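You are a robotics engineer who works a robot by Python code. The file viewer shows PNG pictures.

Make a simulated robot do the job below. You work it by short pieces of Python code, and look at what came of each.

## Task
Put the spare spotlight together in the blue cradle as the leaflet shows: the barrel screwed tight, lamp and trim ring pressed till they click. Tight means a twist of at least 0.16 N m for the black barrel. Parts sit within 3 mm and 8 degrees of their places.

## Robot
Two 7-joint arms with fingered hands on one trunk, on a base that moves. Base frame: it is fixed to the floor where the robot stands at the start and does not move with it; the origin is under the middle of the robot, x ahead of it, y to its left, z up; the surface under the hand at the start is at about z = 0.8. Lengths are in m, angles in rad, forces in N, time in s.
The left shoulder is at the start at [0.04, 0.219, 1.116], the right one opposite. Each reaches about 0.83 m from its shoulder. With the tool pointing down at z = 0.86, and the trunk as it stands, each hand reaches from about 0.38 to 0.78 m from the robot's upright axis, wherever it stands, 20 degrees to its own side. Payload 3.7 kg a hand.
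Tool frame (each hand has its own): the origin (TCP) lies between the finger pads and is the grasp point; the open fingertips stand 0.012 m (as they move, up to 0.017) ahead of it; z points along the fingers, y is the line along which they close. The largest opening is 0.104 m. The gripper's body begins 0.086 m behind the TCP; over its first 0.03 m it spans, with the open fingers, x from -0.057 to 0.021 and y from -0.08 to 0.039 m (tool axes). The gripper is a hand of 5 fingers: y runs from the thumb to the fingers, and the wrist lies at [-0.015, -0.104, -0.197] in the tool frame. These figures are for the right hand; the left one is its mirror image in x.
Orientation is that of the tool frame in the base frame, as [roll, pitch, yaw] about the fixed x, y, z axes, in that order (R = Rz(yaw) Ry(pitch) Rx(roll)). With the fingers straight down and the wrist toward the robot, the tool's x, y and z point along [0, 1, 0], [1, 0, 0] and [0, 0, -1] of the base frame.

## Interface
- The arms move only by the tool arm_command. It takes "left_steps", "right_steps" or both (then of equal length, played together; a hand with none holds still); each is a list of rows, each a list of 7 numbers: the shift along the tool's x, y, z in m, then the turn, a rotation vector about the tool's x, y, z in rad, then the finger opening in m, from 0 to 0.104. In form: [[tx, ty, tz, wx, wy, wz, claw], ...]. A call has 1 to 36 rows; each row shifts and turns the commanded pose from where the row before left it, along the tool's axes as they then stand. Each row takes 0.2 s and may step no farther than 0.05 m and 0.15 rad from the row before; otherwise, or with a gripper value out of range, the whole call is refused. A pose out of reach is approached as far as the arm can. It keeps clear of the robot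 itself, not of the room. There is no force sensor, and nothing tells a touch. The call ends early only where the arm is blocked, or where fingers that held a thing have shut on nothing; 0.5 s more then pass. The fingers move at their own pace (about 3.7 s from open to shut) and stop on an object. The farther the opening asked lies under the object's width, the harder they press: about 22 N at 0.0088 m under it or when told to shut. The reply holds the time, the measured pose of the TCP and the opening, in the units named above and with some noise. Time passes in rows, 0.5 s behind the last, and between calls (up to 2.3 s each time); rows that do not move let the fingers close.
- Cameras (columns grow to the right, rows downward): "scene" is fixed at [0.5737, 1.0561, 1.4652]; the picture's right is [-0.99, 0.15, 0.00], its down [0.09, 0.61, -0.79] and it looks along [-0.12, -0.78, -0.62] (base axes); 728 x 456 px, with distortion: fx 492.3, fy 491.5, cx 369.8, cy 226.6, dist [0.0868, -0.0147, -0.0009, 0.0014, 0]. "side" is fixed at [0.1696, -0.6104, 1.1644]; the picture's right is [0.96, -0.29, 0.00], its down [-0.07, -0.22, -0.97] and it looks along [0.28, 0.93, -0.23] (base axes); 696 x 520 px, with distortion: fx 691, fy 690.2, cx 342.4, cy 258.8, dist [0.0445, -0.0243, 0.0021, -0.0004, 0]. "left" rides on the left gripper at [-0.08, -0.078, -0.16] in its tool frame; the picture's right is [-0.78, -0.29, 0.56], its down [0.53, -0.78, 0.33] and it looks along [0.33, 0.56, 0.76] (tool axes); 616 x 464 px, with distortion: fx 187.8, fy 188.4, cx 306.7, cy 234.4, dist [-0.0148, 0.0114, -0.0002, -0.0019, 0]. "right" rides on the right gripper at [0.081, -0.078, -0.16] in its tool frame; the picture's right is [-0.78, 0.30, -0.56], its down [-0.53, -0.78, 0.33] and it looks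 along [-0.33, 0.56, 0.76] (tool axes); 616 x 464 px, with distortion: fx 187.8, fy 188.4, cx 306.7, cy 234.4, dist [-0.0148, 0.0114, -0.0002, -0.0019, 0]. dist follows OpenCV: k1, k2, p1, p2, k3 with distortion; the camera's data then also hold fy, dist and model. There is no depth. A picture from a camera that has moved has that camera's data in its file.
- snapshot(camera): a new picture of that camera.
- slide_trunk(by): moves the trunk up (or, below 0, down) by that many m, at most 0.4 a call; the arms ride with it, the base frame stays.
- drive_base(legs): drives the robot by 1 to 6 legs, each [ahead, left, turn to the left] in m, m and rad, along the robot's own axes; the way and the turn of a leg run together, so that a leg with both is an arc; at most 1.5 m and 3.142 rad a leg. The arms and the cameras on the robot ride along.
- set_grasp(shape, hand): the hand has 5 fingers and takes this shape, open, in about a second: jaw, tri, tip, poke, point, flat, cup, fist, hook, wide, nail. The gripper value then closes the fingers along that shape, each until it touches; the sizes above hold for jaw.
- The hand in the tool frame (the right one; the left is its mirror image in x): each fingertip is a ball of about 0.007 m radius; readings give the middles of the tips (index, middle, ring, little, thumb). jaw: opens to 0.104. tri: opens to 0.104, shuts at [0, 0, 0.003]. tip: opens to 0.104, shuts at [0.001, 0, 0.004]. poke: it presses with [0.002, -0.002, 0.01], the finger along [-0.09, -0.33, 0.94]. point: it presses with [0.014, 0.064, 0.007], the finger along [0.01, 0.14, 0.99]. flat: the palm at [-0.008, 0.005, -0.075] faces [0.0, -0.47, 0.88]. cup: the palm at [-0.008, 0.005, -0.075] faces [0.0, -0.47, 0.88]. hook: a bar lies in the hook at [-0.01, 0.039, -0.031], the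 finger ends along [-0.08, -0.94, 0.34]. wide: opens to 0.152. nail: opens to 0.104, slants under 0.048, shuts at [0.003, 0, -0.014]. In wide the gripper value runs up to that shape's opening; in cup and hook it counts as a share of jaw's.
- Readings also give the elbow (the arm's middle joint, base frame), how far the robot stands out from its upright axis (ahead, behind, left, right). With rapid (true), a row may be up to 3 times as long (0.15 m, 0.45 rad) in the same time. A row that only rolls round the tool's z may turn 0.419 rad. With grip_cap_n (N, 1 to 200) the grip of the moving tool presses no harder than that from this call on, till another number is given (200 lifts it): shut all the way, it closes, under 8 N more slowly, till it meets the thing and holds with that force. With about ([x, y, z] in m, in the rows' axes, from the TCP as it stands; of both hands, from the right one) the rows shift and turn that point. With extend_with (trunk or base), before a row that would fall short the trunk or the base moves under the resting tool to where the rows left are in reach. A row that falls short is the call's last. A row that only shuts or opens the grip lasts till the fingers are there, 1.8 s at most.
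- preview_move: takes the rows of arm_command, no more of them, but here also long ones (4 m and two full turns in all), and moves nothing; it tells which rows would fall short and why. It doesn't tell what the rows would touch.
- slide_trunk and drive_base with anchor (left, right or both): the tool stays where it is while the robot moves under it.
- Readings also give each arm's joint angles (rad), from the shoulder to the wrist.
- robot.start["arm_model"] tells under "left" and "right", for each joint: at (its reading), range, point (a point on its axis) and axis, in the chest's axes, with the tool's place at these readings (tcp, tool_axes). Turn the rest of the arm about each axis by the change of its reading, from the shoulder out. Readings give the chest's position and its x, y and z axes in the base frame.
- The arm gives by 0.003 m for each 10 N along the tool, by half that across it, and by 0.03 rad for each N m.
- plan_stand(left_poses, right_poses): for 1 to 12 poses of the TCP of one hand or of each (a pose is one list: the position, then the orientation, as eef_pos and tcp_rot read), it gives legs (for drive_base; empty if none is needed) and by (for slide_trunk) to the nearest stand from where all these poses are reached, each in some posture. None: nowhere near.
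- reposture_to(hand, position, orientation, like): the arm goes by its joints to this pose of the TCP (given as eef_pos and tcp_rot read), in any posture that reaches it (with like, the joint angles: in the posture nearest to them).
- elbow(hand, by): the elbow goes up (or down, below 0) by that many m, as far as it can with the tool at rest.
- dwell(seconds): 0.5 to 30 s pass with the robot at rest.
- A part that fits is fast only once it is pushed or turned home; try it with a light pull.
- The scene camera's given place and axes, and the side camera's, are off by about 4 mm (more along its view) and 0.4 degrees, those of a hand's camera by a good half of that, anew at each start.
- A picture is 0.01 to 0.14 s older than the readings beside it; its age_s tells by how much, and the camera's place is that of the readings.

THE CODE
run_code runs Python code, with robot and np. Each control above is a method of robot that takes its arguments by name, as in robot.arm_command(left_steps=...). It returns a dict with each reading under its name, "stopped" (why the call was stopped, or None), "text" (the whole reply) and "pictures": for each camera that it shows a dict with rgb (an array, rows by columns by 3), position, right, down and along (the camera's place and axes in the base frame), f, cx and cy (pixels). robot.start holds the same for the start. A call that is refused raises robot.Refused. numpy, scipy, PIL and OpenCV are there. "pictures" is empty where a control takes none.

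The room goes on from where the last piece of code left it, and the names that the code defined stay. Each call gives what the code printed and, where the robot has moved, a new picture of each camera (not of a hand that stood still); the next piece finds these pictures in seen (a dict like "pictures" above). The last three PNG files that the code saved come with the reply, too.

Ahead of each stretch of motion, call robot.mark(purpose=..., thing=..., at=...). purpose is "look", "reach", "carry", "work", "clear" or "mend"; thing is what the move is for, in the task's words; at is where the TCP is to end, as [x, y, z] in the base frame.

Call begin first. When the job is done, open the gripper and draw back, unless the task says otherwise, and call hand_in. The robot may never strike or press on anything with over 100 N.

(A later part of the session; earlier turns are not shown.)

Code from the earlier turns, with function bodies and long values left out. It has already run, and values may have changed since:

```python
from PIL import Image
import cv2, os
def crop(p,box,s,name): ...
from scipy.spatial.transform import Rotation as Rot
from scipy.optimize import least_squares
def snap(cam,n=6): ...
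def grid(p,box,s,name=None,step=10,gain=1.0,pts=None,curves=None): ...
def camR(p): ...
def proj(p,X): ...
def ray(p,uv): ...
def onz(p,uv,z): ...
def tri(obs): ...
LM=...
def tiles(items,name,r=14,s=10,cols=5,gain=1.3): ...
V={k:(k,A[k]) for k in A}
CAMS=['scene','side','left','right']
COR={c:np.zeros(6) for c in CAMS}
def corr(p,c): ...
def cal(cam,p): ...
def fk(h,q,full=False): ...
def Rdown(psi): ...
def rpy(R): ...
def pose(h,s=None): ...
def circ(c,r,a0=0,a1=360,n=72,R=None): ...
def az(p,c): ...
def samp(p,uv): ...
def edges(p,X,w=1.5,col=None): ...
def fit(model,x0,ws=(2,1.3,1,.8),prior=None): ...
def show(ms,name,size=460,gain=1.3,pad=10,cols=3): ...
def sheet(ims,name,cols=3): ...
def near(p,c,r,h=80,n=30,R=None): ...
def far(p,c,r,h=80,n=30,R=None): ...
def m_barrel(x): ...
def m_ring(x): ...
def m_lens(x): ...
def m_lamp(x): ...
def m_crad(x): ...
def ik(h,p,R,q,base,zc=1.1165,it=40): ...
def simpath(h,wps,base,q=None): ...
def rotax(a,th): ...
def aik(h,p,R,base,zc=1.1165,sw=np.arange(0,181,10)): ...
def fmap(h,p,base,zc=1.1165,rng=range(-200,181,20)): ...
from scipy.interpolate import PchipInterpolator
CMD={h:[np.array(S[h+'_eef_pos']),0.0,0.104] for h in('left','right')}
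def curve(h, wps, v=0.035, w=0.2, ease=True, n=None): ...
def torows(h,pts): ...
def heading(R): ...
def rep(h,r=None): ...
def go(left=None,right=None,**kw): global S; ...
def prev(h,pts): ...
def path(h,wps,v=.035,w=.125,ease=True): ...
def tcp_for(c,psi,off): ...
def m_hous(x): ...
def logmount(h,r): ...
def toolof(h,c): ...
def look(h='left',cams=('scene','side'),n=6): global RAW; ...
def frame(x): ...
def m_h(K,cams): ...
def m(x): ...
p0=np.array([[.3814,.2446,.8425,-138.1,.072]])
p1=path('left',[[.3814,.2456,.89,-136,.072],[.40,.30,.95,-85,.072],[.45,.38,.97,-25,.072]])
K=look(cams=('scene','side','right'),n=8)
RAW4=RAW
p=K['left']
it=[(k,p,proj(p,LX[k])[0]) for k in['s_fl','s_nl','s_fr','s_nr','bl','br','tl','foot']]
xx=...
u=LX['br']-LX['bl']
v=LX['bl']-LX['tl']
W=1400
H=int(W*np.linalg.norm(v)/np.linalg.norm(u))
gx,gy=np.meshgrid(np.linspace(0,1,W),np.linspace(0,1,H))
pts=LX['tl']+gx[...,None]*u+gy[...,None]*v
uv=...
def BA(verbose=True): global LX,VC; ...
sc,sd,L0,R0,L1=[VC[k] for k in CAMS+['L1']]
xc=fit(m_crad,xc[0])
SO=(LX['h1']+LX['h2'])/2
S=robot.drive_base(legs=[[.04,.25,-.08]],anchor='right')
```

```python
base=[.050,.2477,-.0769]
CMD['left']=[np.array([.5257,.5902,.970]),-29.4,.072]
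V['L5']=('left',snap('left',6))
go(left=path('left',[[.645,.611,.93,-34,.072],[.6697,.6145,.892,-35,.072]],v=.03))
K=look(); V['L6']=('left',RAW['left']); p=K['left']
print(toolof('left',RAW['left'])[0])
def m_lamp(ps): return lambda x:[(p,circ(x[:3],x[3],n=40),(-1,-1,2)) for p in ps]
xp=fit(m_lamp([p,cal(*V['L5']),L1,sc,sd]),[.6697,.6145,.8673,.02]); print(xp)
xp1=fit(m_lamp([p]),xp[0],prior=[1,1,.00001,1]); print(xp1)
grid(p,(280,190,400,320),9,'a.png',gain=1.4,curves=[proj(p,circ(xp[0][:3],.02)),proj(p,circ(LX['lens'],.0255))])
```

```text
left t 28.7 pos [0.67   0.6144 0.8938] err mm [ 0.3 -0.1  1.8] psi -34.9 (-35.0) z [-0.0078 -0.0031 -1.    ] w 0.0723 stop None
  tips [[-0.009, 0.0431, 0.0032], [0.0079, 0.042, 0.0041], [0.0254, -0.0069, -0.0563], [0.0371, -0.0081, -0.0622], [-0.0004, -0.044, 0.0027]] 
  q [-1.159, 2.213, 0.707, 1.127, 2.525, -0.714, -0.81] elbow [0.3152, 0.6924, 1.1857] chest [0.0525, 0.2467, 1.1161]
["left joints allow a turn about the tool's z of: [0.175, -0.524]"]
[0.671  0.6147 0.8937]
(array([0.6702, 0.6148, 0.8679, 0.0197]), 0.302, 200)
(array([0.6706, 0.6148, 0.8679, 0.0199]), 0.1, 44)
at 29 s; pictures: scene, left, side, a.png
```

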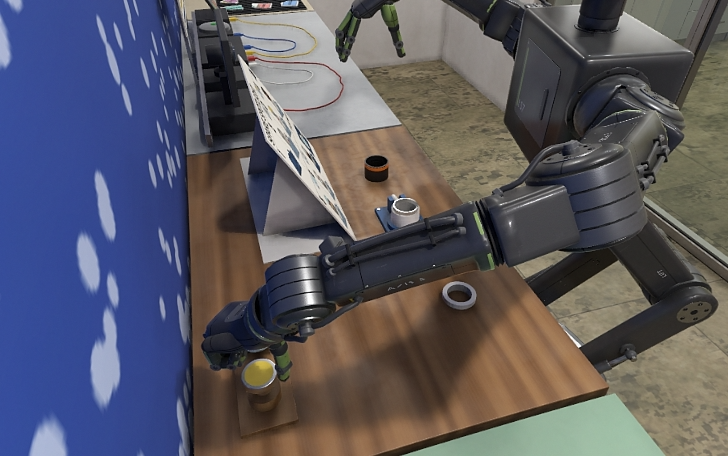

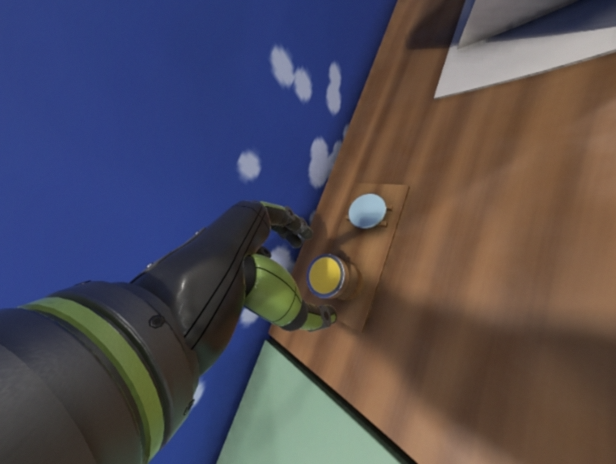

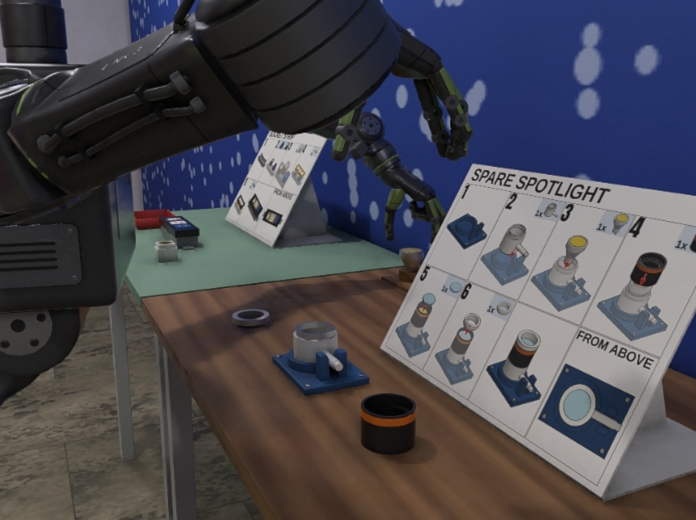

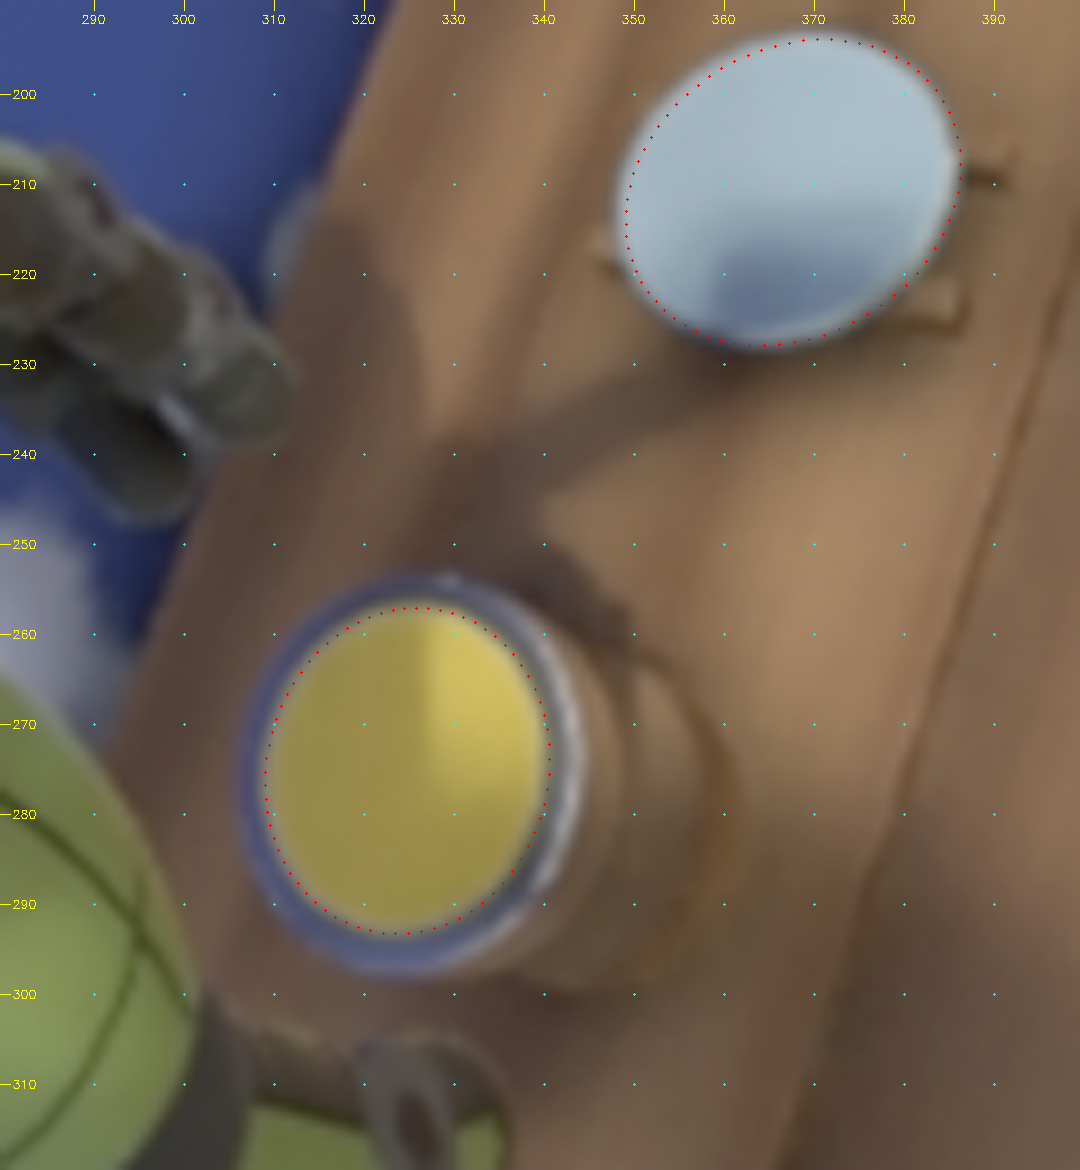

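```python
p1=path('left',[[.6698,.6147,.8625,-35,.064]],v=.012)
go(left=np.vstack([p1,[[.6698,.6147,.8625,-35,.032]]]),grip_cap_n=14)
K=look(); V['L7']=('left',RAW['left']); K7=K
sheet([cv2.resize(grid(K['left'],(270,215,370,315),7,gain=1.4),(700,700)),cv2.resize(grid(K['side'],(380,225,440,285),11,gain=1.6),(700,700))],'a.png')
if .036<S['left_gripper_width']<.048:
    robot.mark(purpose='carry',thing='lamp',at=[.382,.244,.88])
    go(left=path('left',[[.6698,.6147,.89,-35,.032],[.664,.611,.925,-35,.032]],v=.012))
```

```text
left t 31.1 pos [0.6707 0.6134 0.8634] err mm [ 0.9 -1.3  0.9] psi -34.9 (-35.0) z [-0.007  -0.0037 -1.    ] w 0.0406 stop None
  tips [[-0.0082, 0.0276, 0.0041], [0.0092, 0.0268, 0.0041], [0.0255, -0.0065, -0.0607], [0.0366, -0.0071, -0.0669], [-0.0012, -0.0286, 0.0029]] 
  q [-1.159, 2.285, 0.529, 1.114, 2.791, -0.623, -0.983] elbow [0.3277, 0.6801, 1.1873] chest [0.0524, 0.2467, 1.116]
["left joints allow a turn about the tool's z of: [0.0, -0.524]"]
left t 32.8 pos [0.6639 0.6102 0.9259] err mm [-0.1 -0.8  0.9] psi -34.9 (-35.0) z [-0.007  -0.0037 -1.    ] w 0.0406 stop None
  tips [[-0.0082, 0.0276, 0.0041], [0.0092, 0.0268, 0.0041], [0.0253, -0.0051, -0.0655], [0.0371, -0.0058, -0.0707], [0.0002, -0.0296, 0.0027]] 
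  q [-1.002, 2.244, 0.55, 1.183, 2.613, -0.716, -0.81] elbow [0.3057, 0.6883, 1.2119] chest [0.0523, 0.2467, 1.1158]
["left joints allow a turn about the tool's z of: [0.349, -0.524]"]
at 33 s; pictures: scene, left, side, a.png
```

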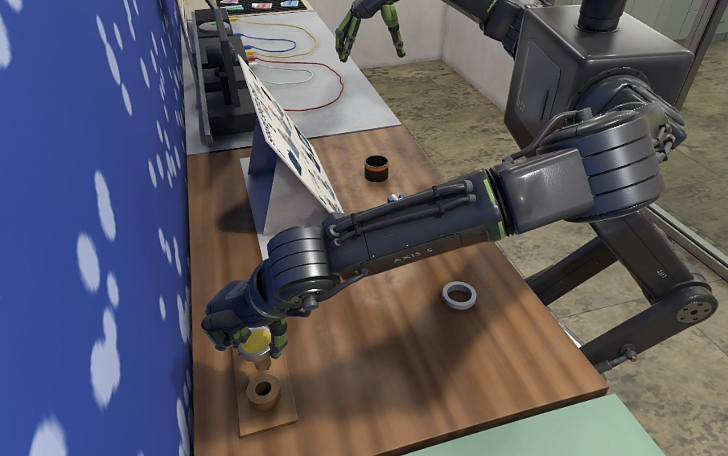

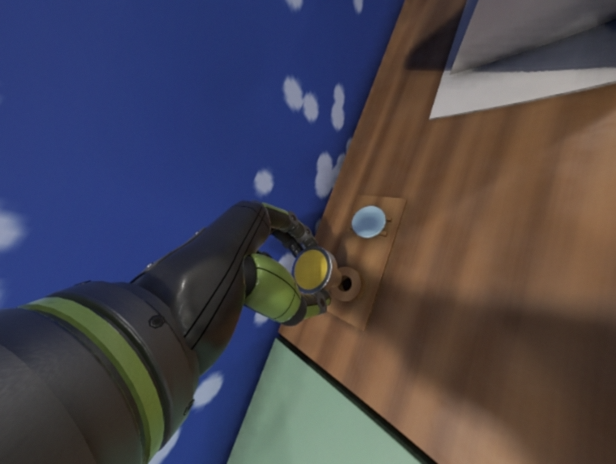

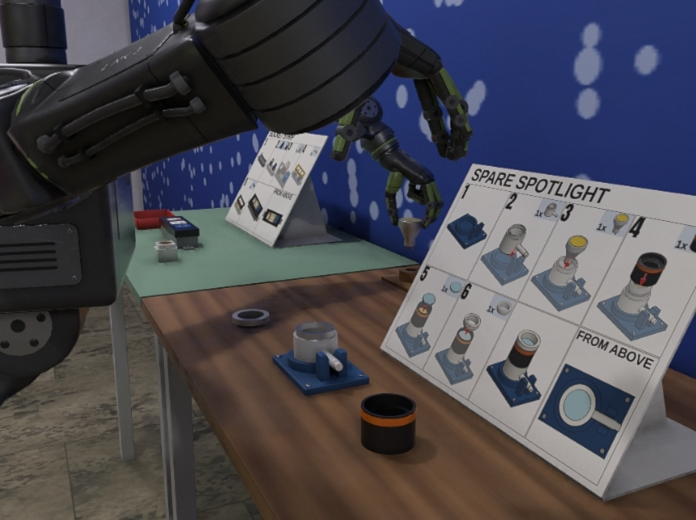

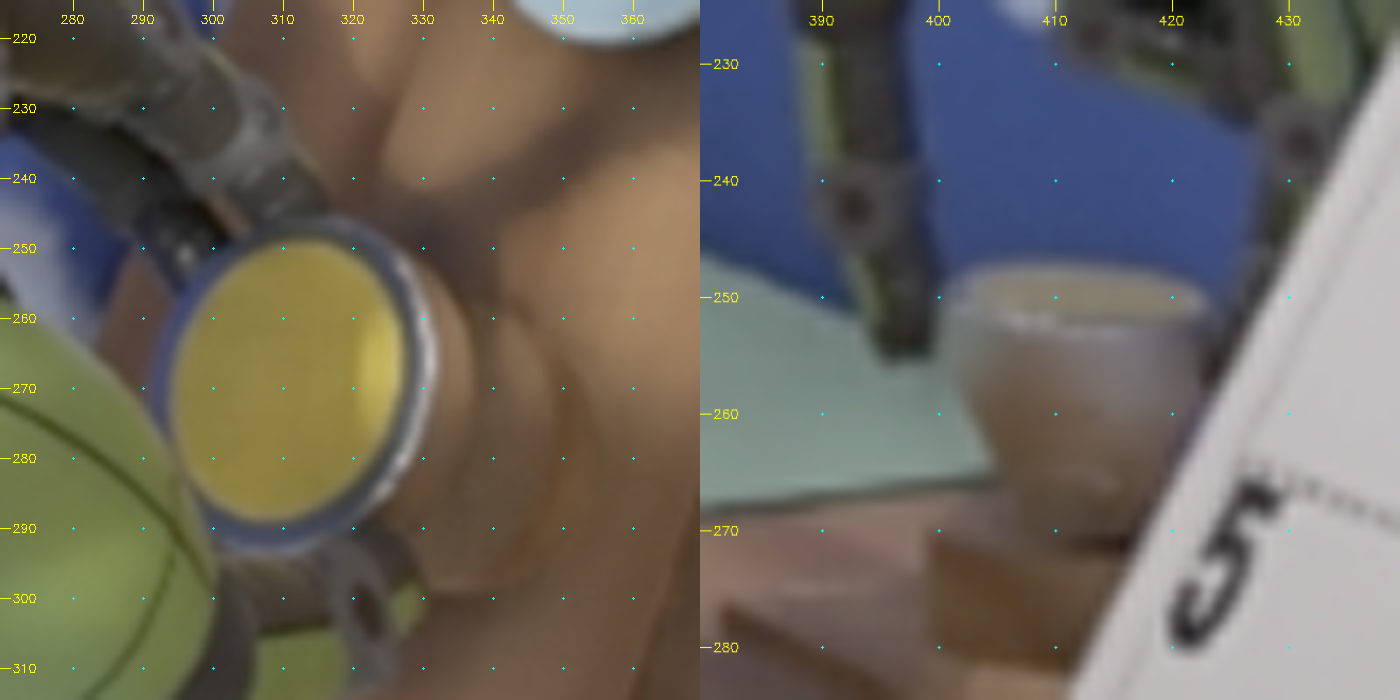

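```python
K=look(n=16); K8=K; RAW8=RAW; S8=S
sheet([cv2.resize(grid(K['left'],(280,230,360,310),9,gain=1.4),(700,700)),cv2.resize(grid(K['side'],(385,208,435,258),14,gain=1.6,step=5),(700,700)),cv2.resize(grid(K['scene'],(230,322,290,382),12,gain=1.6,step=5),(700,700))],'a.png',2)
```

```text
at 33 s; pictures: a.png
```

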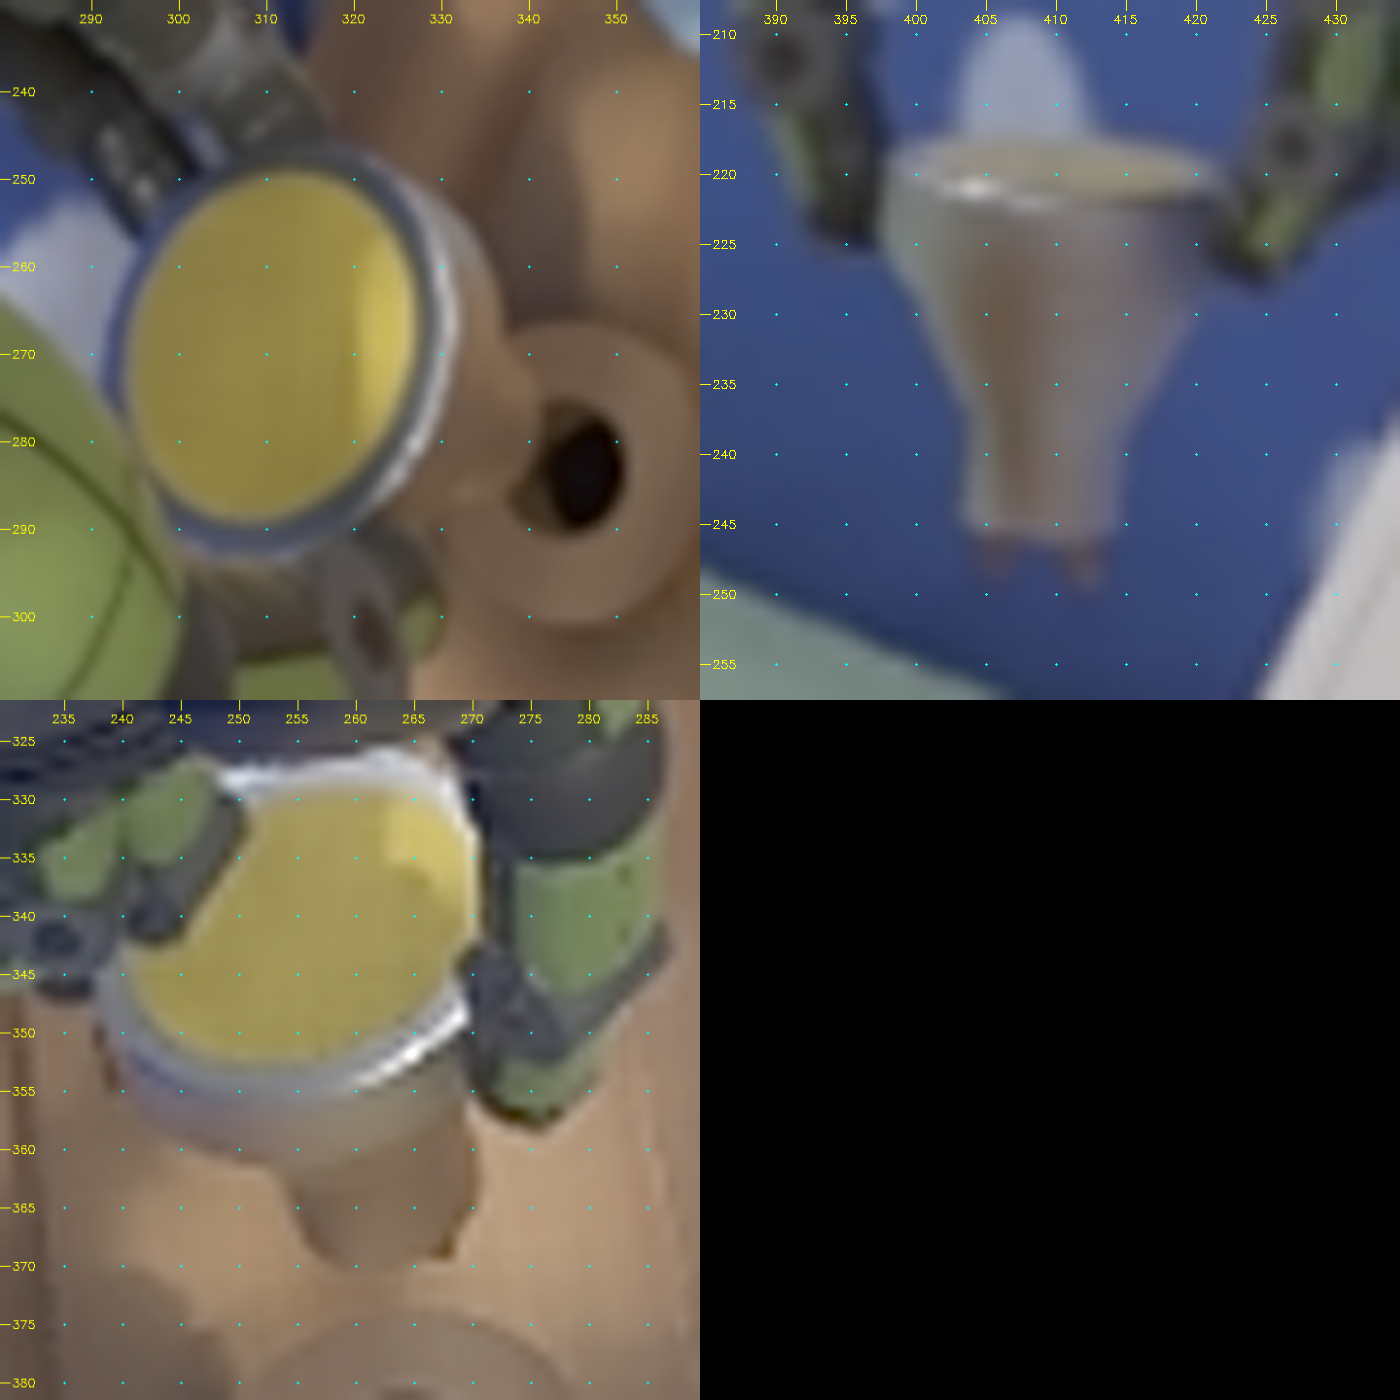

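```python
def sil(p,t,R,d0,r0,d1,r1,side,n=8):
    # outline of a cone section, d measured down from t
    o=[]
    for s in np.linspace(0,1,n):
        d=d0+(d1-d0)*s; r=r0+(r1-r0)*s; c=t-R[:,2]*d; v=R.T@(p['position']-c); k=(r0-r1)/(d1-d0)
        a=np.arctan2(v[1],v[0])+side*np.arccos(np.clip((r+k*v[2])/np.hypot(v[0],v[1]),-1,1)); o.append(c+R@[r*np.cos(a),r*np.sin(a),0])
    return np.array(o)
def mk(K):
    def m(x):
        R=frame(x); t=x[:3]; rb,H,c0,c1=x[5:9]; b=t-R[:,2]*H; Y=(-1,-1,2)
        p=K['left']; o=[(p,circ(t,.02,n=40,R=R),Y)]
        p=K['scene']; a=az(p,t); o+=[(p,circ(t,.02,a-70,a+50,20,R=R),Y),(p,circ(t,.02,a+120,a+200,12,R=R),Y),(p,circ(b,rb,a-80,a+10,10,R=R),(1,1,1))]
        o+=[(p,sil(p,t,R,.039,rb,.049,rb,s),(1,1,1)) for s in(-1,1)]
        p=K['side']
        for s in(-1,1): o+=[(p,sil(p,t,R,.039,rb,.049,rb,s)),(p,sil(p,t,R,.017,c0,.033,c1,s))]
        o+=[(p,far(p,t,.02,60,10,R=R),Y)]
        return [a if len(a[1])!=8 else a[:2] for a in o]
    return m
m=mk(K); x8=fit(m,[.665,.611,.9295,0,0,.011,.051,.021,.0125],prior=[.01,.01,.01,.1,.1,.002,.003,.003,.003]); print(x8,toolof('left',RAW['left'])[0])
show(m(x8[0]),'a.png')
go(left=path('left',[[.52,.46,.945,-52,.032],[.405,.285,.945,-72,.032]]))
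K=look(n=16,cams=('scene','side','right')); K9=K; RAW9=RAW; S9=S
c=pose('left')[0]
show([(K[k],circ(c-[0,0,.025],.025)) for k in('left','side','scene','right')],'b.png',size=650,cols=2,gain=1.6)
```

```text
(array([0.6654, 0.6089, 0.9296, 0.0003, 0.0614, 0.011 , 0.051 , 0.0214, 0.0136]), 0.197, 146) [0.6652 0.61   0.9256]
left t 36.6 pos [0.404  0.2849 0.9473] err mm [-1.  -0.1  2.3] psi -72.3 (-72.0) z [-0.004 -0.004 -1.   ] w 0.0406 stop None
  tips [[-0.0084, 0.0276, 0.004], [0.0092, 0.0268, 0.0041], [0.025, -0.0035, -0.0663], [0.0371, -0.0058, -0.0707], [0.0002, -0.0296, 0.0027]] 
  q [-0.7, 2.538, 0.663, 2.283, 1.929, -0.286, 0.075] elbow [0.3033, 0.6182, 1.3124] chest [0.0497, 0.2463, 1.1165]
["left joints allow a turn about the tool's z of: [1.047, 0.0]"]
at 37 s; pictures: scene, left, side, a.png, b.png
```

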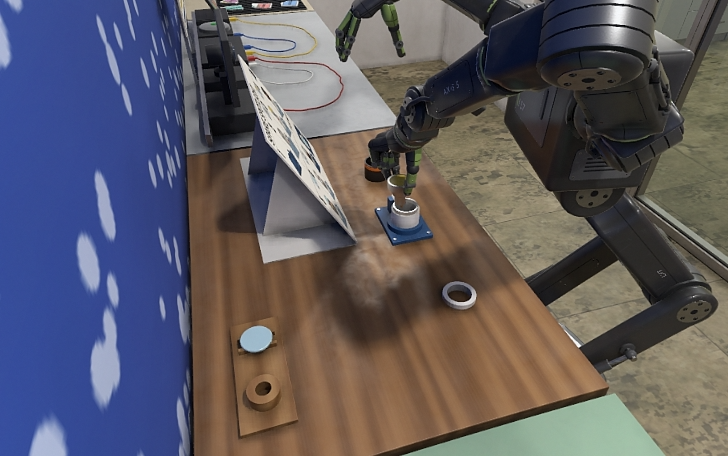

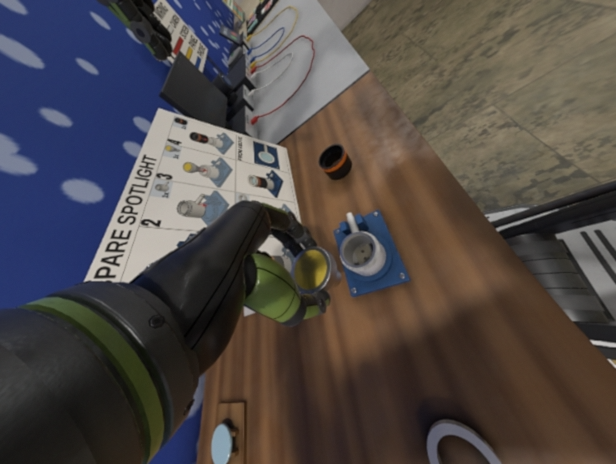

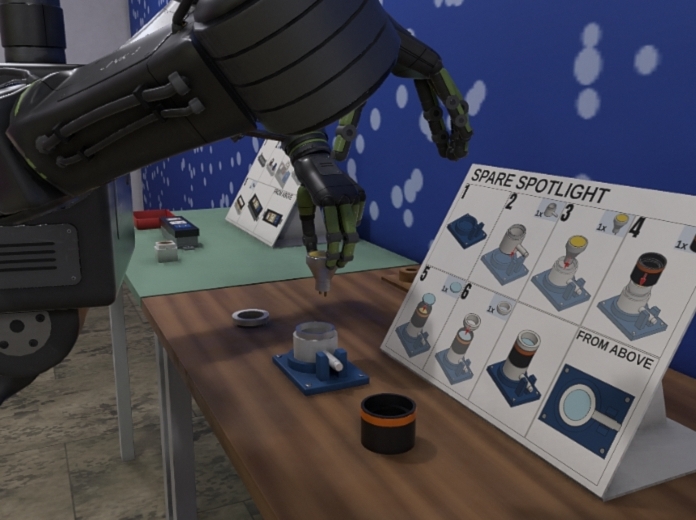

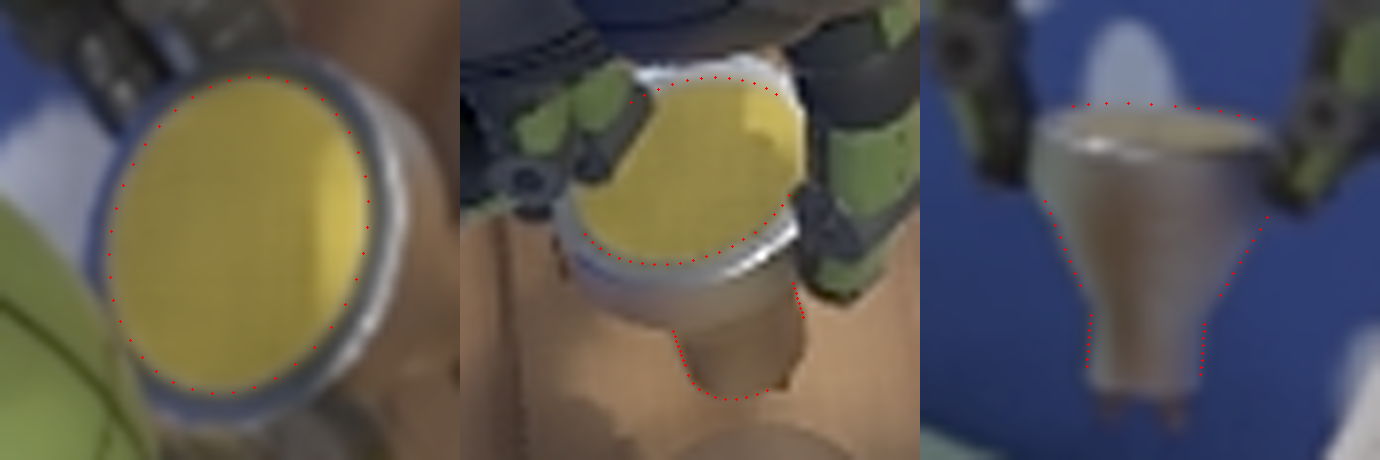

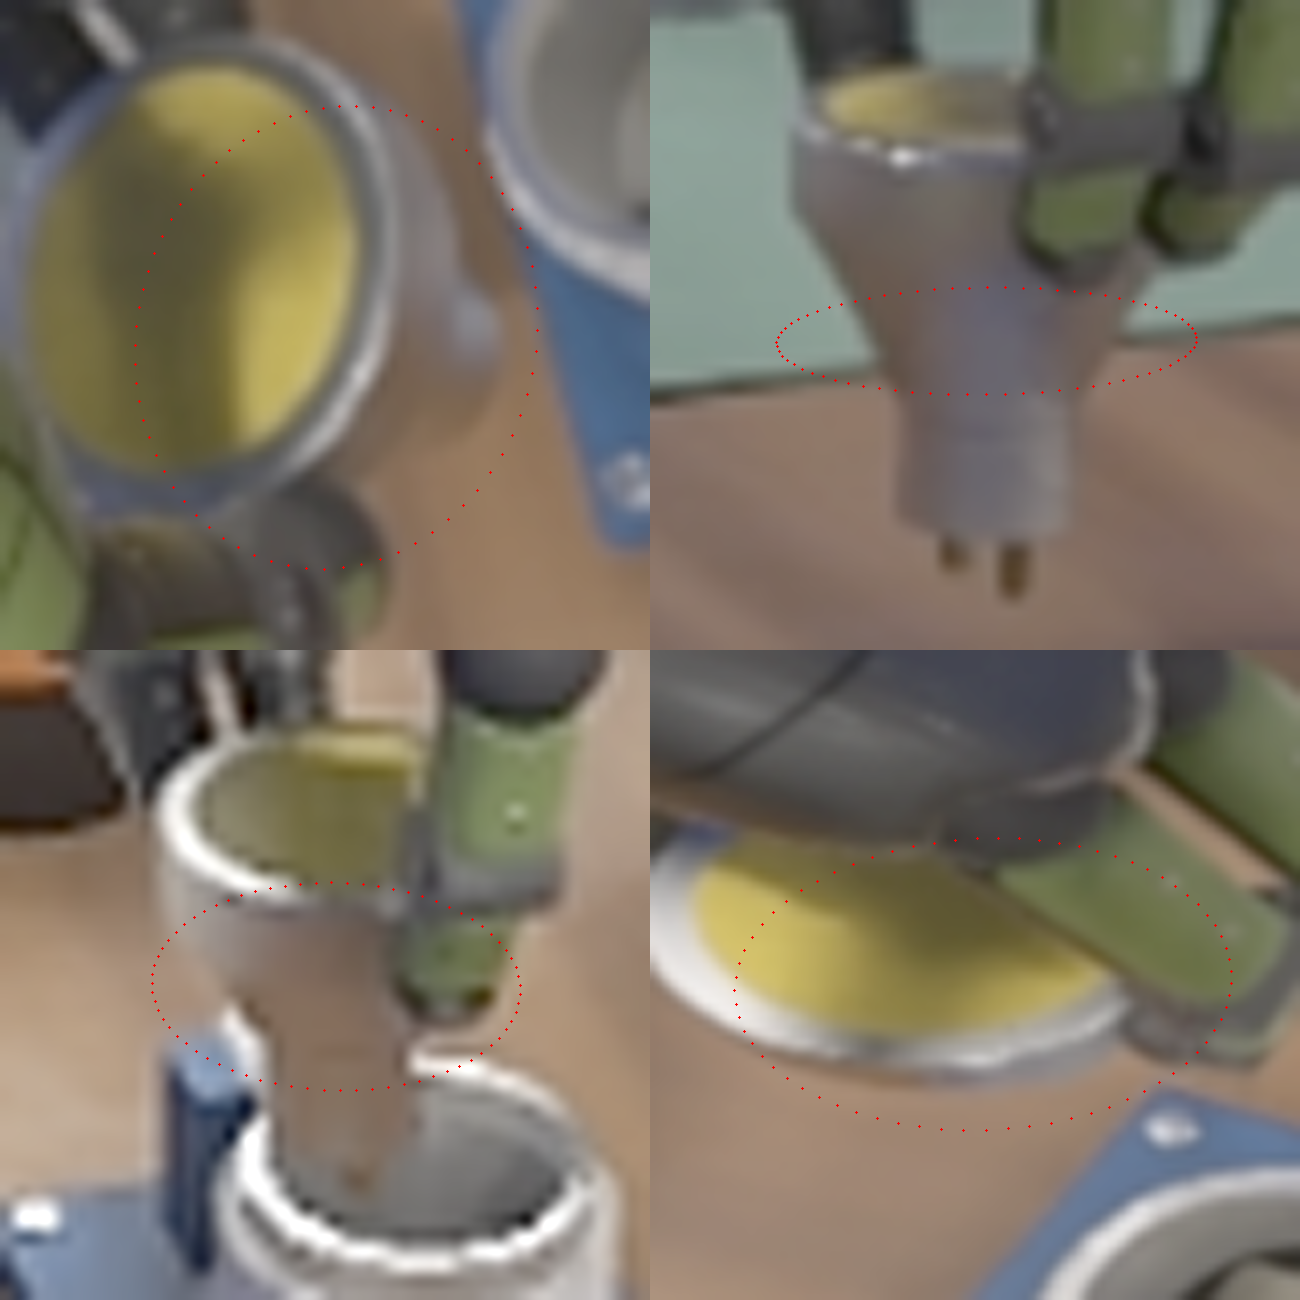

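```python
def arcs(p,t,r,R,spans,col=None,n=None):
    a=az(p,t); return [(p,circ(t,r,a+s0,a+s1,max(6,int((s1-s0)/8)),R=R),col) for s0,s1 in spans]
T8=toolof('left',RAW8['left']); T9=toolof('left',RAW9['left'])
FL=np.diag([1,-1,-1.])
def lampw(x,T,d):
    t=T[0]+d+T[1]@x[:3]; z=T[1]@np.array([x[3],x[4],-1]); z/=np.linalg.norm(z)
    return t,Rot.from_rotvec(np.cross([0,0,1],z)).as_matrix()
Y=(-1,-1,2)
def m(x):
    rb,H,c0,c1,ro=x[5:10]; o=[]
    K=K8; t,R=lampw(x,T8,x[10:13]); b=t-R[:,2]*H
    t_,_=lampw(x,T8,0); p=K['left']; o+=[(p,circ(t_,.02,n=40,R=R),Y)]
    p=K['scene']; o+=arcs(p,t,.02,R,[(-70,50),(120,200)],Y)+arcs(p,b,rb,R,[(-80,10)],(1,1,1))+[(p,sil(p,t,R,.041,rb,.049,rb,s)) for s in(-1,1)]
    p=K['side']
    for s in(-1,1): o+=[(p,sil(p,t,R,.039,rb,.049,rb,s)),(p,sil(p,t,R,.017,c0,.033,c1,s))]
    o+=arcs(p,t,.02,R,[(120,240)],Y)
    K=K9; t,R=lampw(x,T9,x[13:16]); b=t-R[:,2]*H
    t_,_=lampw(x,T9,0); p=K['left']; o+=[(p,circ(t_,.02,n=40,R=R),Y)]+arcs(p,t_-R[:,2]*H,rb,R,[(-60,60)],(1,0,-1))
    p=K['side']
    for s in(-1,1): o+=[(p,sil(p,t,R,.039,rb,.049,rb,s))]
    o+=[(p,sil(p,t,R,.017,c0,.033,c1,-1)),(p,sil(p,t,R,.017,c0,.033,c1,1)),(p,sil(p,t,R,.002,ro,.010,ro,-1))]+arcs(p,t,.02,R,[(-170,0)],Y)+arcs(p,b,rb,R,[(-70,-35),(45,75)],(1,0,-1))
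    p=K['scene']; o+=arcs(p,t,.02,R,[(-190,0)],Y)+[(p,sil(p,t,R,.039,rb,.049,rb,s)) for s in(-1,1)]
    return o
xl=fit(m,[0,.001,-.003,.03,.04,.011,.051,.0214,.0132,.0245]+[0]*6,prior=[.01,.01,.01,.1,.1,.002,.003,.003,.003,.001]+[.002]*6); print(xl)
XL=xl[0]; show(m(XL),'a.png')
t,R=lampw(XL,T9,XL[13:16]); print('top',t,'axis',R[:,2])
p=K9['side']; g=p['rgb'].astype(float).sum(2); u0,v0=proj(p,t-R[:,2]*.056)[0]; print(u0,v0)
print(np.arange(int(u0)-6,int(u0)+8)); 
for v in range(int(v0)-3,int(v0)+6): print(v,g[v,int(u0)-6:int(u0)+8])
p=K8['side']; g=p['rgb'].astype(float); g=g[...,0]-g[...,2]; print(np.arange(402,416)); print(g[246:250,402:416])
p=K9['left']; tiles([(k,p,proj(p,LX[k])[0]) for k in['s_fl','s_nl','s_fr','s_nr','h1','h2']],'b.png',cols=3,s=14)
```

```text
(array([ 0.    ,  0.0015, -0.0028,  0.0096,  0.0416,  0.0107,  0.0504,  0.0208,  0.0129,  0.0241, -0.0018, -0.0009,  0.0002,  0.0001,  0.0017,  0.0015]), 0.124, 313)
top [0.405  0.2846 0.9508] axis [ 0.0258 -0.0318  0.9992]
322.16741530363663 292.56218934844156
[316 317 318 319 320 321 322 323 324 325 326 327 328 329]
289 [173. 166. 166. 175. 186. 192. 196. 198. 204. 215. 231. 246. 254. 242.]
290 [210. 191. 176. 171. 185. 196. 199. 203. 206. 217. 233. 250. 253. 235.]
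291 [239. 238. 214. 135. 154. 191. 212. 211. 178. 174. 192. 226. 221. 214.]
292 [238. 240. 217. 105. 119. 172. 224. 222. 127.  96. 137. 216. 219. 214.]
293 [234. 237. 220. 124. 126. 171. 221. 220. 111.  88. 139. 219. 225. 219.]
294 [228. 230. 229. 195. 188. 209. 227. 221. 110.  93. 148. 219. 226. 222.]
295 [224. 226. 228. 227. 224. 224. 227. 222. 121.  96. 160. 219. 225. 222.]
296 [221. 224. 226. 228. 228. 227. 227. 225. 172. 149. 201. 224. 222. 219.]
297 [220. 222. 225. 224. 227. 226. 227. 229. 225. 220. 222. 222. 219. 218.]
[402 403 404 405 406 407 408 409 410 411 412 413 414 415]
[[-47. -39. -24.  -8.  -1.  -6. -12. -12.  -7.  -2.  -6. -20. -36. -47.]
 [-47. -41. -28. -14. -10. -19. -29. -30. -20.  -7.  -6. -20. -38. -48.]
 [-46. -43. -32. -20. -20. -30. -39. -40. -28. -12.  -8. -22. -38. -48.]
 [-45. -43. -37. -31. -31. -38. -44. -44. -36. -24. -19. -30. -41. -47.]]
at 37 s; pictures: a.png, b.png
```

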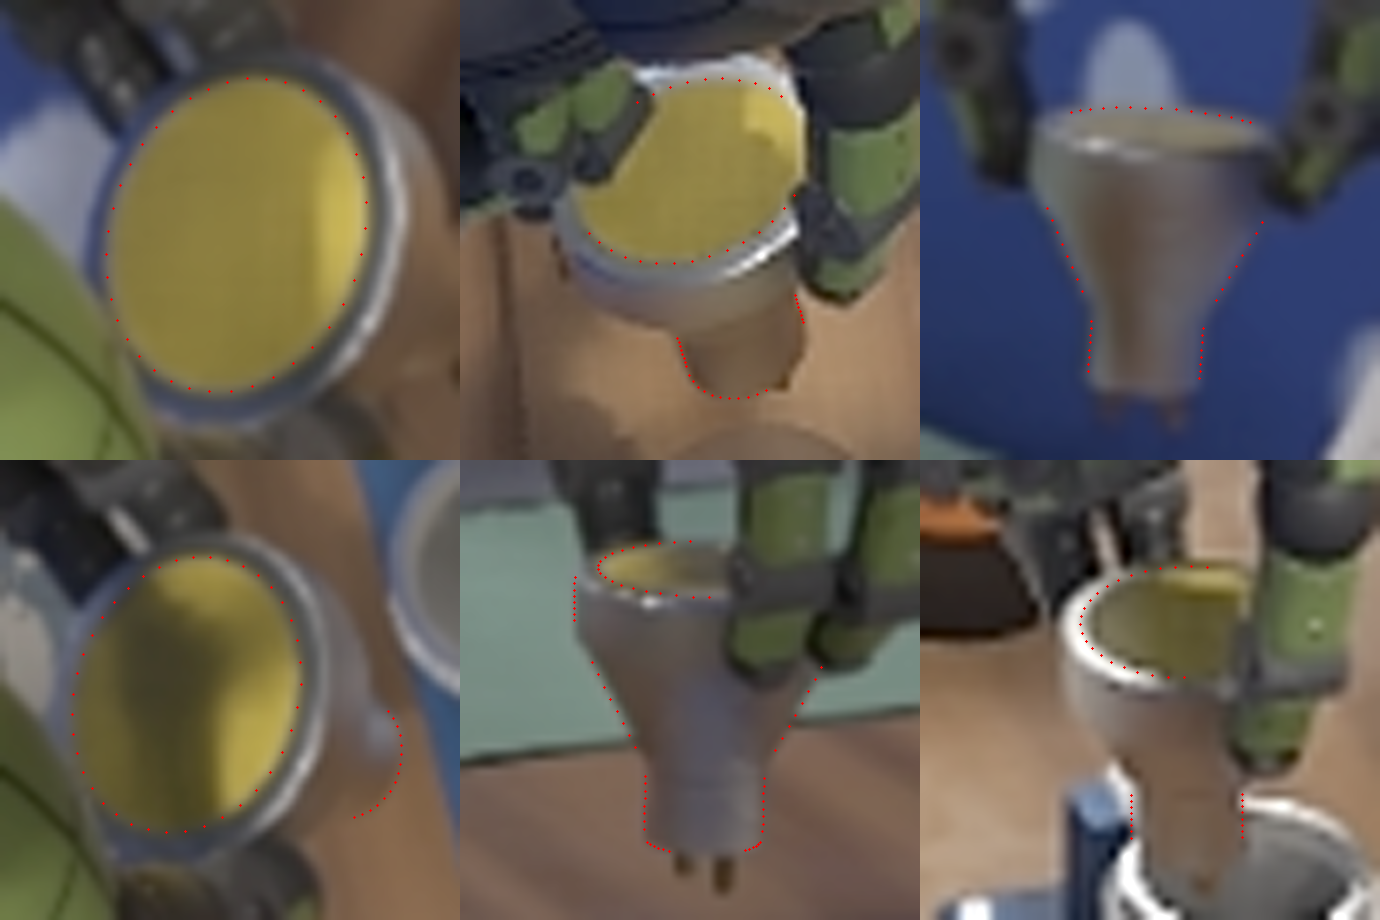

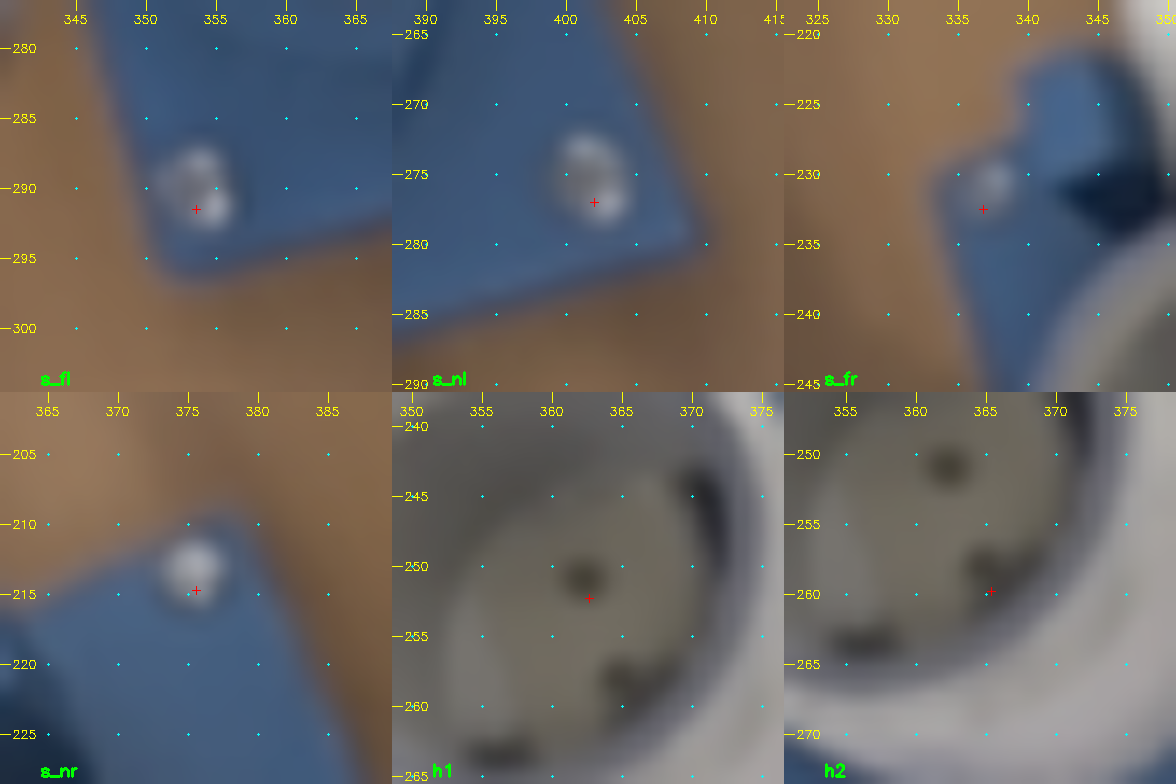

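```python
def Rof(q): return Rdown(q[3])@Rot.from_rotvec([q[5],q[6],0]).as_matrix()
Q={h:np.r_[CMD[h][0],CMD[h][1],CMD[h][2],0,0] for h in CMD}
def full(h,w): w=list(w); return w+list(Q[h][len(w):])
def curve(h,wps,v=.035,w=.2,ease=True,n=None,start=None):
    W=np.array([Q[h] if start is None else full(h,start)]+[full(h,x) for x in wps],float)
    d=np.maximum(np.maximum(np.linalg.norm(np.diff(W[:,:3],axis=0),axis=1)/v,np.abs(np.radians(np.diff(W[:,3])))/w),1e-3)
    t=np.r_[0,np.cumsum(d)]; f=PchipInterpolator(t,W); N=n or max(1,int(np.ceil(t[-1]+(1.5 if ease else 0))))
    sp=np.ones(N)
    if ease and N>=4: sp[0]=.5; sp[-1]=.3; sp[-2]=.7
    return f(np.cumsum(sp)/sp.sum()*t[-1])
def torows(h,pts,start=None):
    a=Q[h] if start is None else np.array(full(h,start)); rows=[]
    for q in pts:
        q=np.array(full(h,q)); R=Rof(a); rv=Rot.from_matrix(R.T@Rof(q)).as_rotvec(); rv[abs(rv)<1e-9]=0
        rows.append([float(x) for x in [*(R.T@(q[:3]-a[:3])),*rv,np.clip(q[4],0,.104)]]); a=q
    return rows
def path(h,wps,v=.035,w=.125,ease=True,start=None):
    p=curve(h,wps,v,w,ease,start=start); n=len(p)
    while True:
        r=np.array(torows(h,p,start))
        if np.linalg.norm(r[:,:3],axis=1).max()<=min(.049,v*1.4) and np.linalg.norm(r[:,3:6],axis=1).max()<=.149: return p
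        n+=1; p=curve(h,wps,v,w,ease,n=n,start=start)
def rep(h,r=None):
    r=r or S; p,R=pose(h,r); e=Rot.from_matrix(R@Rof(Q[h]).T).as_rotvec()
    print(h,'t',r['time_s'],'pos',p,'err mm',((p-Q[h][:3])*1000).round(1),'psi %.1f'%heading(R),'rot err',e.round(3),'w',r[h+'_gripper_width'],'stop',r['stopped'])
    print('  tips',[r[h+'_fingertips'][i] for i in(0,1,4)],'q',r[h+'_joint angles'],'elbow',r[h+'_elbow'],'chest',r['chest position'])
def go(left=None,right=None,**kw):
    global S
    a={h:p for h,p in(('left',left),('right',right)) if p is not None}
    S=robot.arm_command(**{h+'_steps':torows(h,p) for h,p in a.items()},**kw)
    for h,p in a.items(): Q[h]=np.array(full(h,p[-1]),float); rep(h)
    ex=[l for l in S['text'].split('\n') if not l.startswith(('left_','right_','time_s','trunk tr','robot x','stands','chest'))]
    if ex: print(ex)
V.pop('L2',None)
for k in('L5','L6','L7'): globals()['V_'+k]=V.pop(k)
V['L9']=('left',RAW9['left'])
for k,uv in {'s_fl':(353.4,290.1),'s_nl':(401.6,275.3),'s_fr':(336.7,231.2),'s_nr':(375.3,213.4),'h1':(362.2,250.9)}.items(): LM[k]['L9']=uv
BA(False); sc,sd,L0,R0,L1=[VC[k] for k in CAMS+['L1']]
xc=fit(m_crad,xc[0]); print(xc); CC=xc[0][:2]
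SO=(LX['h1']+LX['h2'])/2; print('socket',SO,LX['h1'],np.degrees(np.arctan2(*(LX['h1']-LX['h2'])[1::-1])))
S=robot.elbow(hand='left',by=-.1); rep('left')
q=np.array([0,0,0,-86.4,.032,-.044,.006]); q[:3]=np.array([SO[0],SO[1]+.0003,.9245])-Rof(q)@XL[:3]; print(q)
go(left=path('left',[q],v=.015))
```

```text
scene [-0.0014  0.0033  0.0071  0.003   0.0048 -0.005 ]
side [ 0.0003 -0.0027 -0.0006  0.0017  0.0051 -0.0032]
left [-0.0001 -0.0012  0.0007  0.004   0.0014 -0.001 ]
right [ 0.0008  0.0006  0.0013  0.002  -0.0043 -0.0006]
(array([0.3815, 0.2438, 0.8225, 0.0299, 0.038 ]), 0.102, 363)
socket [0.3816 0.2429 0.8271] [0.3825 0.2369 0.828 ] -81.95806404495528
left t 37.8 pos [0.4044 0.2866 0.9467] err mm [-0.6  1.6  1.7] psi -72.3 rot err [-0.004  0.004 -0.005] w 0.0406 stop None
  tips [[-0.0084, 0.0276, 0.004], [0.0092, 0.0268, 0.0041], [0.0002, -0.0296, 0.0027]] q [-1.1, 2.297, 1.152, 2.286, 1.616, -0.695, 0.255] elbow [0.3256, 0.6693, 1.2115] chest [0.0507, 0.2466, 1.1163]
[  0.3815   0.2446   0.9216 -86.4      0.032   -0.044    0.006 ]
left t 39.1 pos [0.3815 0.2459 0.9241] err mm [-0.   1.3  2.5] psi -86.4 rot err [-0.003  0.008  0.   ] w 0.0406 stop None
  tips [[-0.0084, 0.0276, 0.004], [0.0092, 0.0268, 0.0041], [0.0002, -0.0296, 0.0027]] q [-1.073, 2.468, 1.018, 2.251, 1.737, -0.471, 0.007] elbow [0.3503, 0.6298, 1.2317] chest [0.0516, 0.2466, 1.1157]
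["left joints allow a turn about the tool's z of: [0.524, 0.0]"]
at 39 s; pictures: scene, left, side
```

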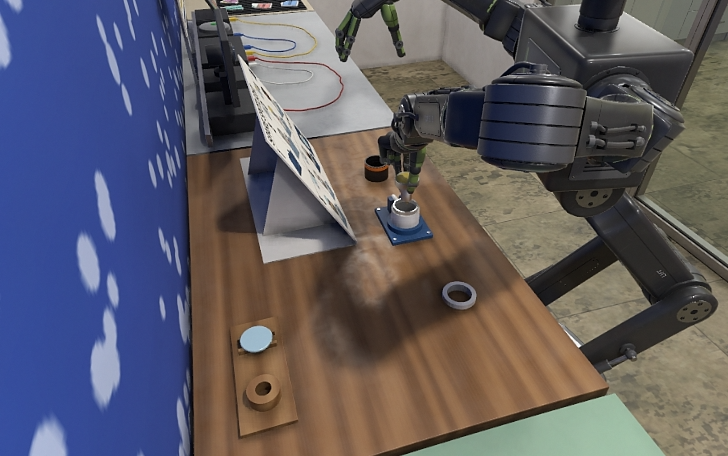

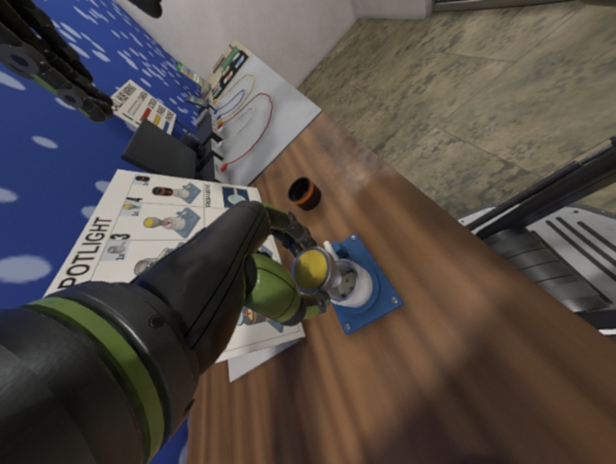

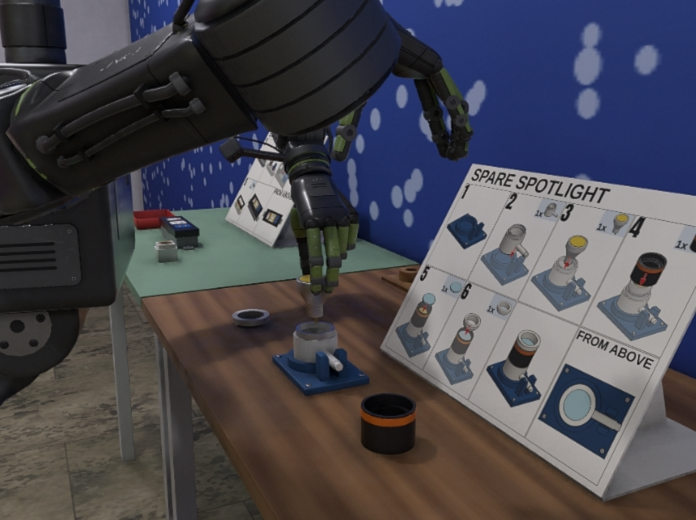

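```python
K=look(n=12,cams=('scene','side','right')); RAW10=RAW
def register(p,screws=('s_fl','s_nl','s_nr'),extra=None):
    def m(x):
        q=corr(p,x); o=[(q,circ(LX[k]+[0,0,.0003],.0039,n=24),(-1,0,.4)) for k in screws]
        return o+(extra(q) if extra else [])
    x=fit(m,np.zeros(6),prior=[.0015]*3+[.003]*3); print('reg',x); return corr(p,x[0]),m(x[0])
K['left'],mm=register(K['left']); K10=K
def m_hc(x):
    c=x[:3]; o=[]
    for p in(VC['L4'],VC['R4'],VC['L9']):
        o+=arcs(p,c,x[3],None,[(-80,80)])+arcs(p,[c[0],c[1],x[5]],x[4],None,[(100,130),(230,260)],(-1,0,.3))+arcs(p,[c[0],c[1],.8225],x[4],None,[(-70,70)],(-1,0,.3))
    for p in(cal('side',RAW4['side']),K8['side'],K7['scene']):
        o+=[(p,sil(p,c,np.eye(3),.011,x[4],.024,x[4],s)) for s in(-1,1)]
    return o
xh=fit(m_hc,[.3816,.2435,.860,.0228,.0293,.851]); print(xh); show(m_hc(xh[0]),'b.png')
rb,H,c0,c1,ro=XL[5:10]
def m(x):
    R=frame(x); t=x[:3]; b=t-R[:,2]*H
    p=K['left']; o=[(p,circ(t,.02,n=40,R=R),Y)]+arcs(p,b,rb,R,[(-60,60)])
    p=K['side']; o+=[(p,sil(p,t,R,.039,rb,.049,rb,s)) for s in(-1,1)]
    o+=[(p,sil(p,t,R,.017,c0,.033,c1,-1)),(p,sil(p,t,R,.002,ro,.010,ro,-1))]+arcs(p,t,.02,R,[(-150,-30)],Y)+arcs(p,b,rb,R,[(-70,-35),(45,75)],(1,0,-1))
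    p=K['scene']; o+=arcs(p,t,.02,R,[(-160,-20)],Y)+[(p,sil(p,t,R,.039,rb,.049,rb,s)) for s in(-1,1)]
    return o
x=fit(m,[.3816,.244,.927,0,0],prior=[.01,.01,.01,.02,.02]); print(x,'pins at',x[0][:3]-frame(x[0])[:,2]*.058)
show(m(x[0])+[(K['left'],circ(LX[k],.0018,n=10)) for k in('h1','h2')]+[(K['left'],a[1]) for a in mm[:1]],'a.png',size=700,cols=2,gain=1.6)
p=K['side']; g=p['rgb'].astype(float).sum(2); u0,v0=proj(p,[SO[0],SO[1],x[0][2]-.056])[0]; print(u0,v0,proj(p,[[*LX[k][:2],.871] for k in('h1','h2')]))
print(np.arange(int(u0)-6,int(u0)+8)); 
for v in range(int(v0)-3,int(v0)+6): print(v,g[v,int(u0)-6:int(u0)+8])
```

```text
reg (array([-0.0009, -0.0013, -0.0004, -0.0003,  0.0002, -0.0011]), 0.202, 78)
(array([0.3815, 0.2431, 0.8597, 0.0225, 0.0301, 0.8518]), 0.192, 188)
(array([ 0.3821,  0.2448,  0.9281, -0.0021,  0.0128]), 0.182, 135) pins at [0.3814 0.2446 0.8701]
314.81003018895746 319.02063965429534 [[316.5586 321.1359]
 [313.1033 318.4879]]
[308 309 310 311 312 313 314 315 316 317 318 319 320 321]
316 [137. 150. 160. 175. 191. 198. 207. 212. 216. 220. 226. 231. 227. 182.]
317 [128. 129. 133. 144. 160. 174. 183. 195. 186. 181. 159. 129. 130. 122.]
318 [130. 127. 123. 114. 101. 103. 113. 137. 125. 138. 113. 101. 112. 116.]
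319 [129. 129. 126. 118. 103.  98. 111. 132. 124. 138. 111. 103. 110. 112.]
320 [131. 130. 129. 130. 126. 125. 126. 132. 129. 137. 112. 103. 108. 109.]
321 [146. 148. 148. 161. 159. 160. 151. 136. 128. 141. 136. 135. 137. 131.]
322 [203. 204. 203. 206. 199. 191. 176. 158. 147. 165. 185. 194. 199. 201.]
323 [204. 200. 196. 193. 190. 182. 179. 174. 175. 181. 192. 201. 206. 212.]
324 [196. 191. 191. 187. 187. 183. 182. 182. 186. 189. 194. 196. 202. 205.]
at 39 s; pictures: b.png, a.png
```

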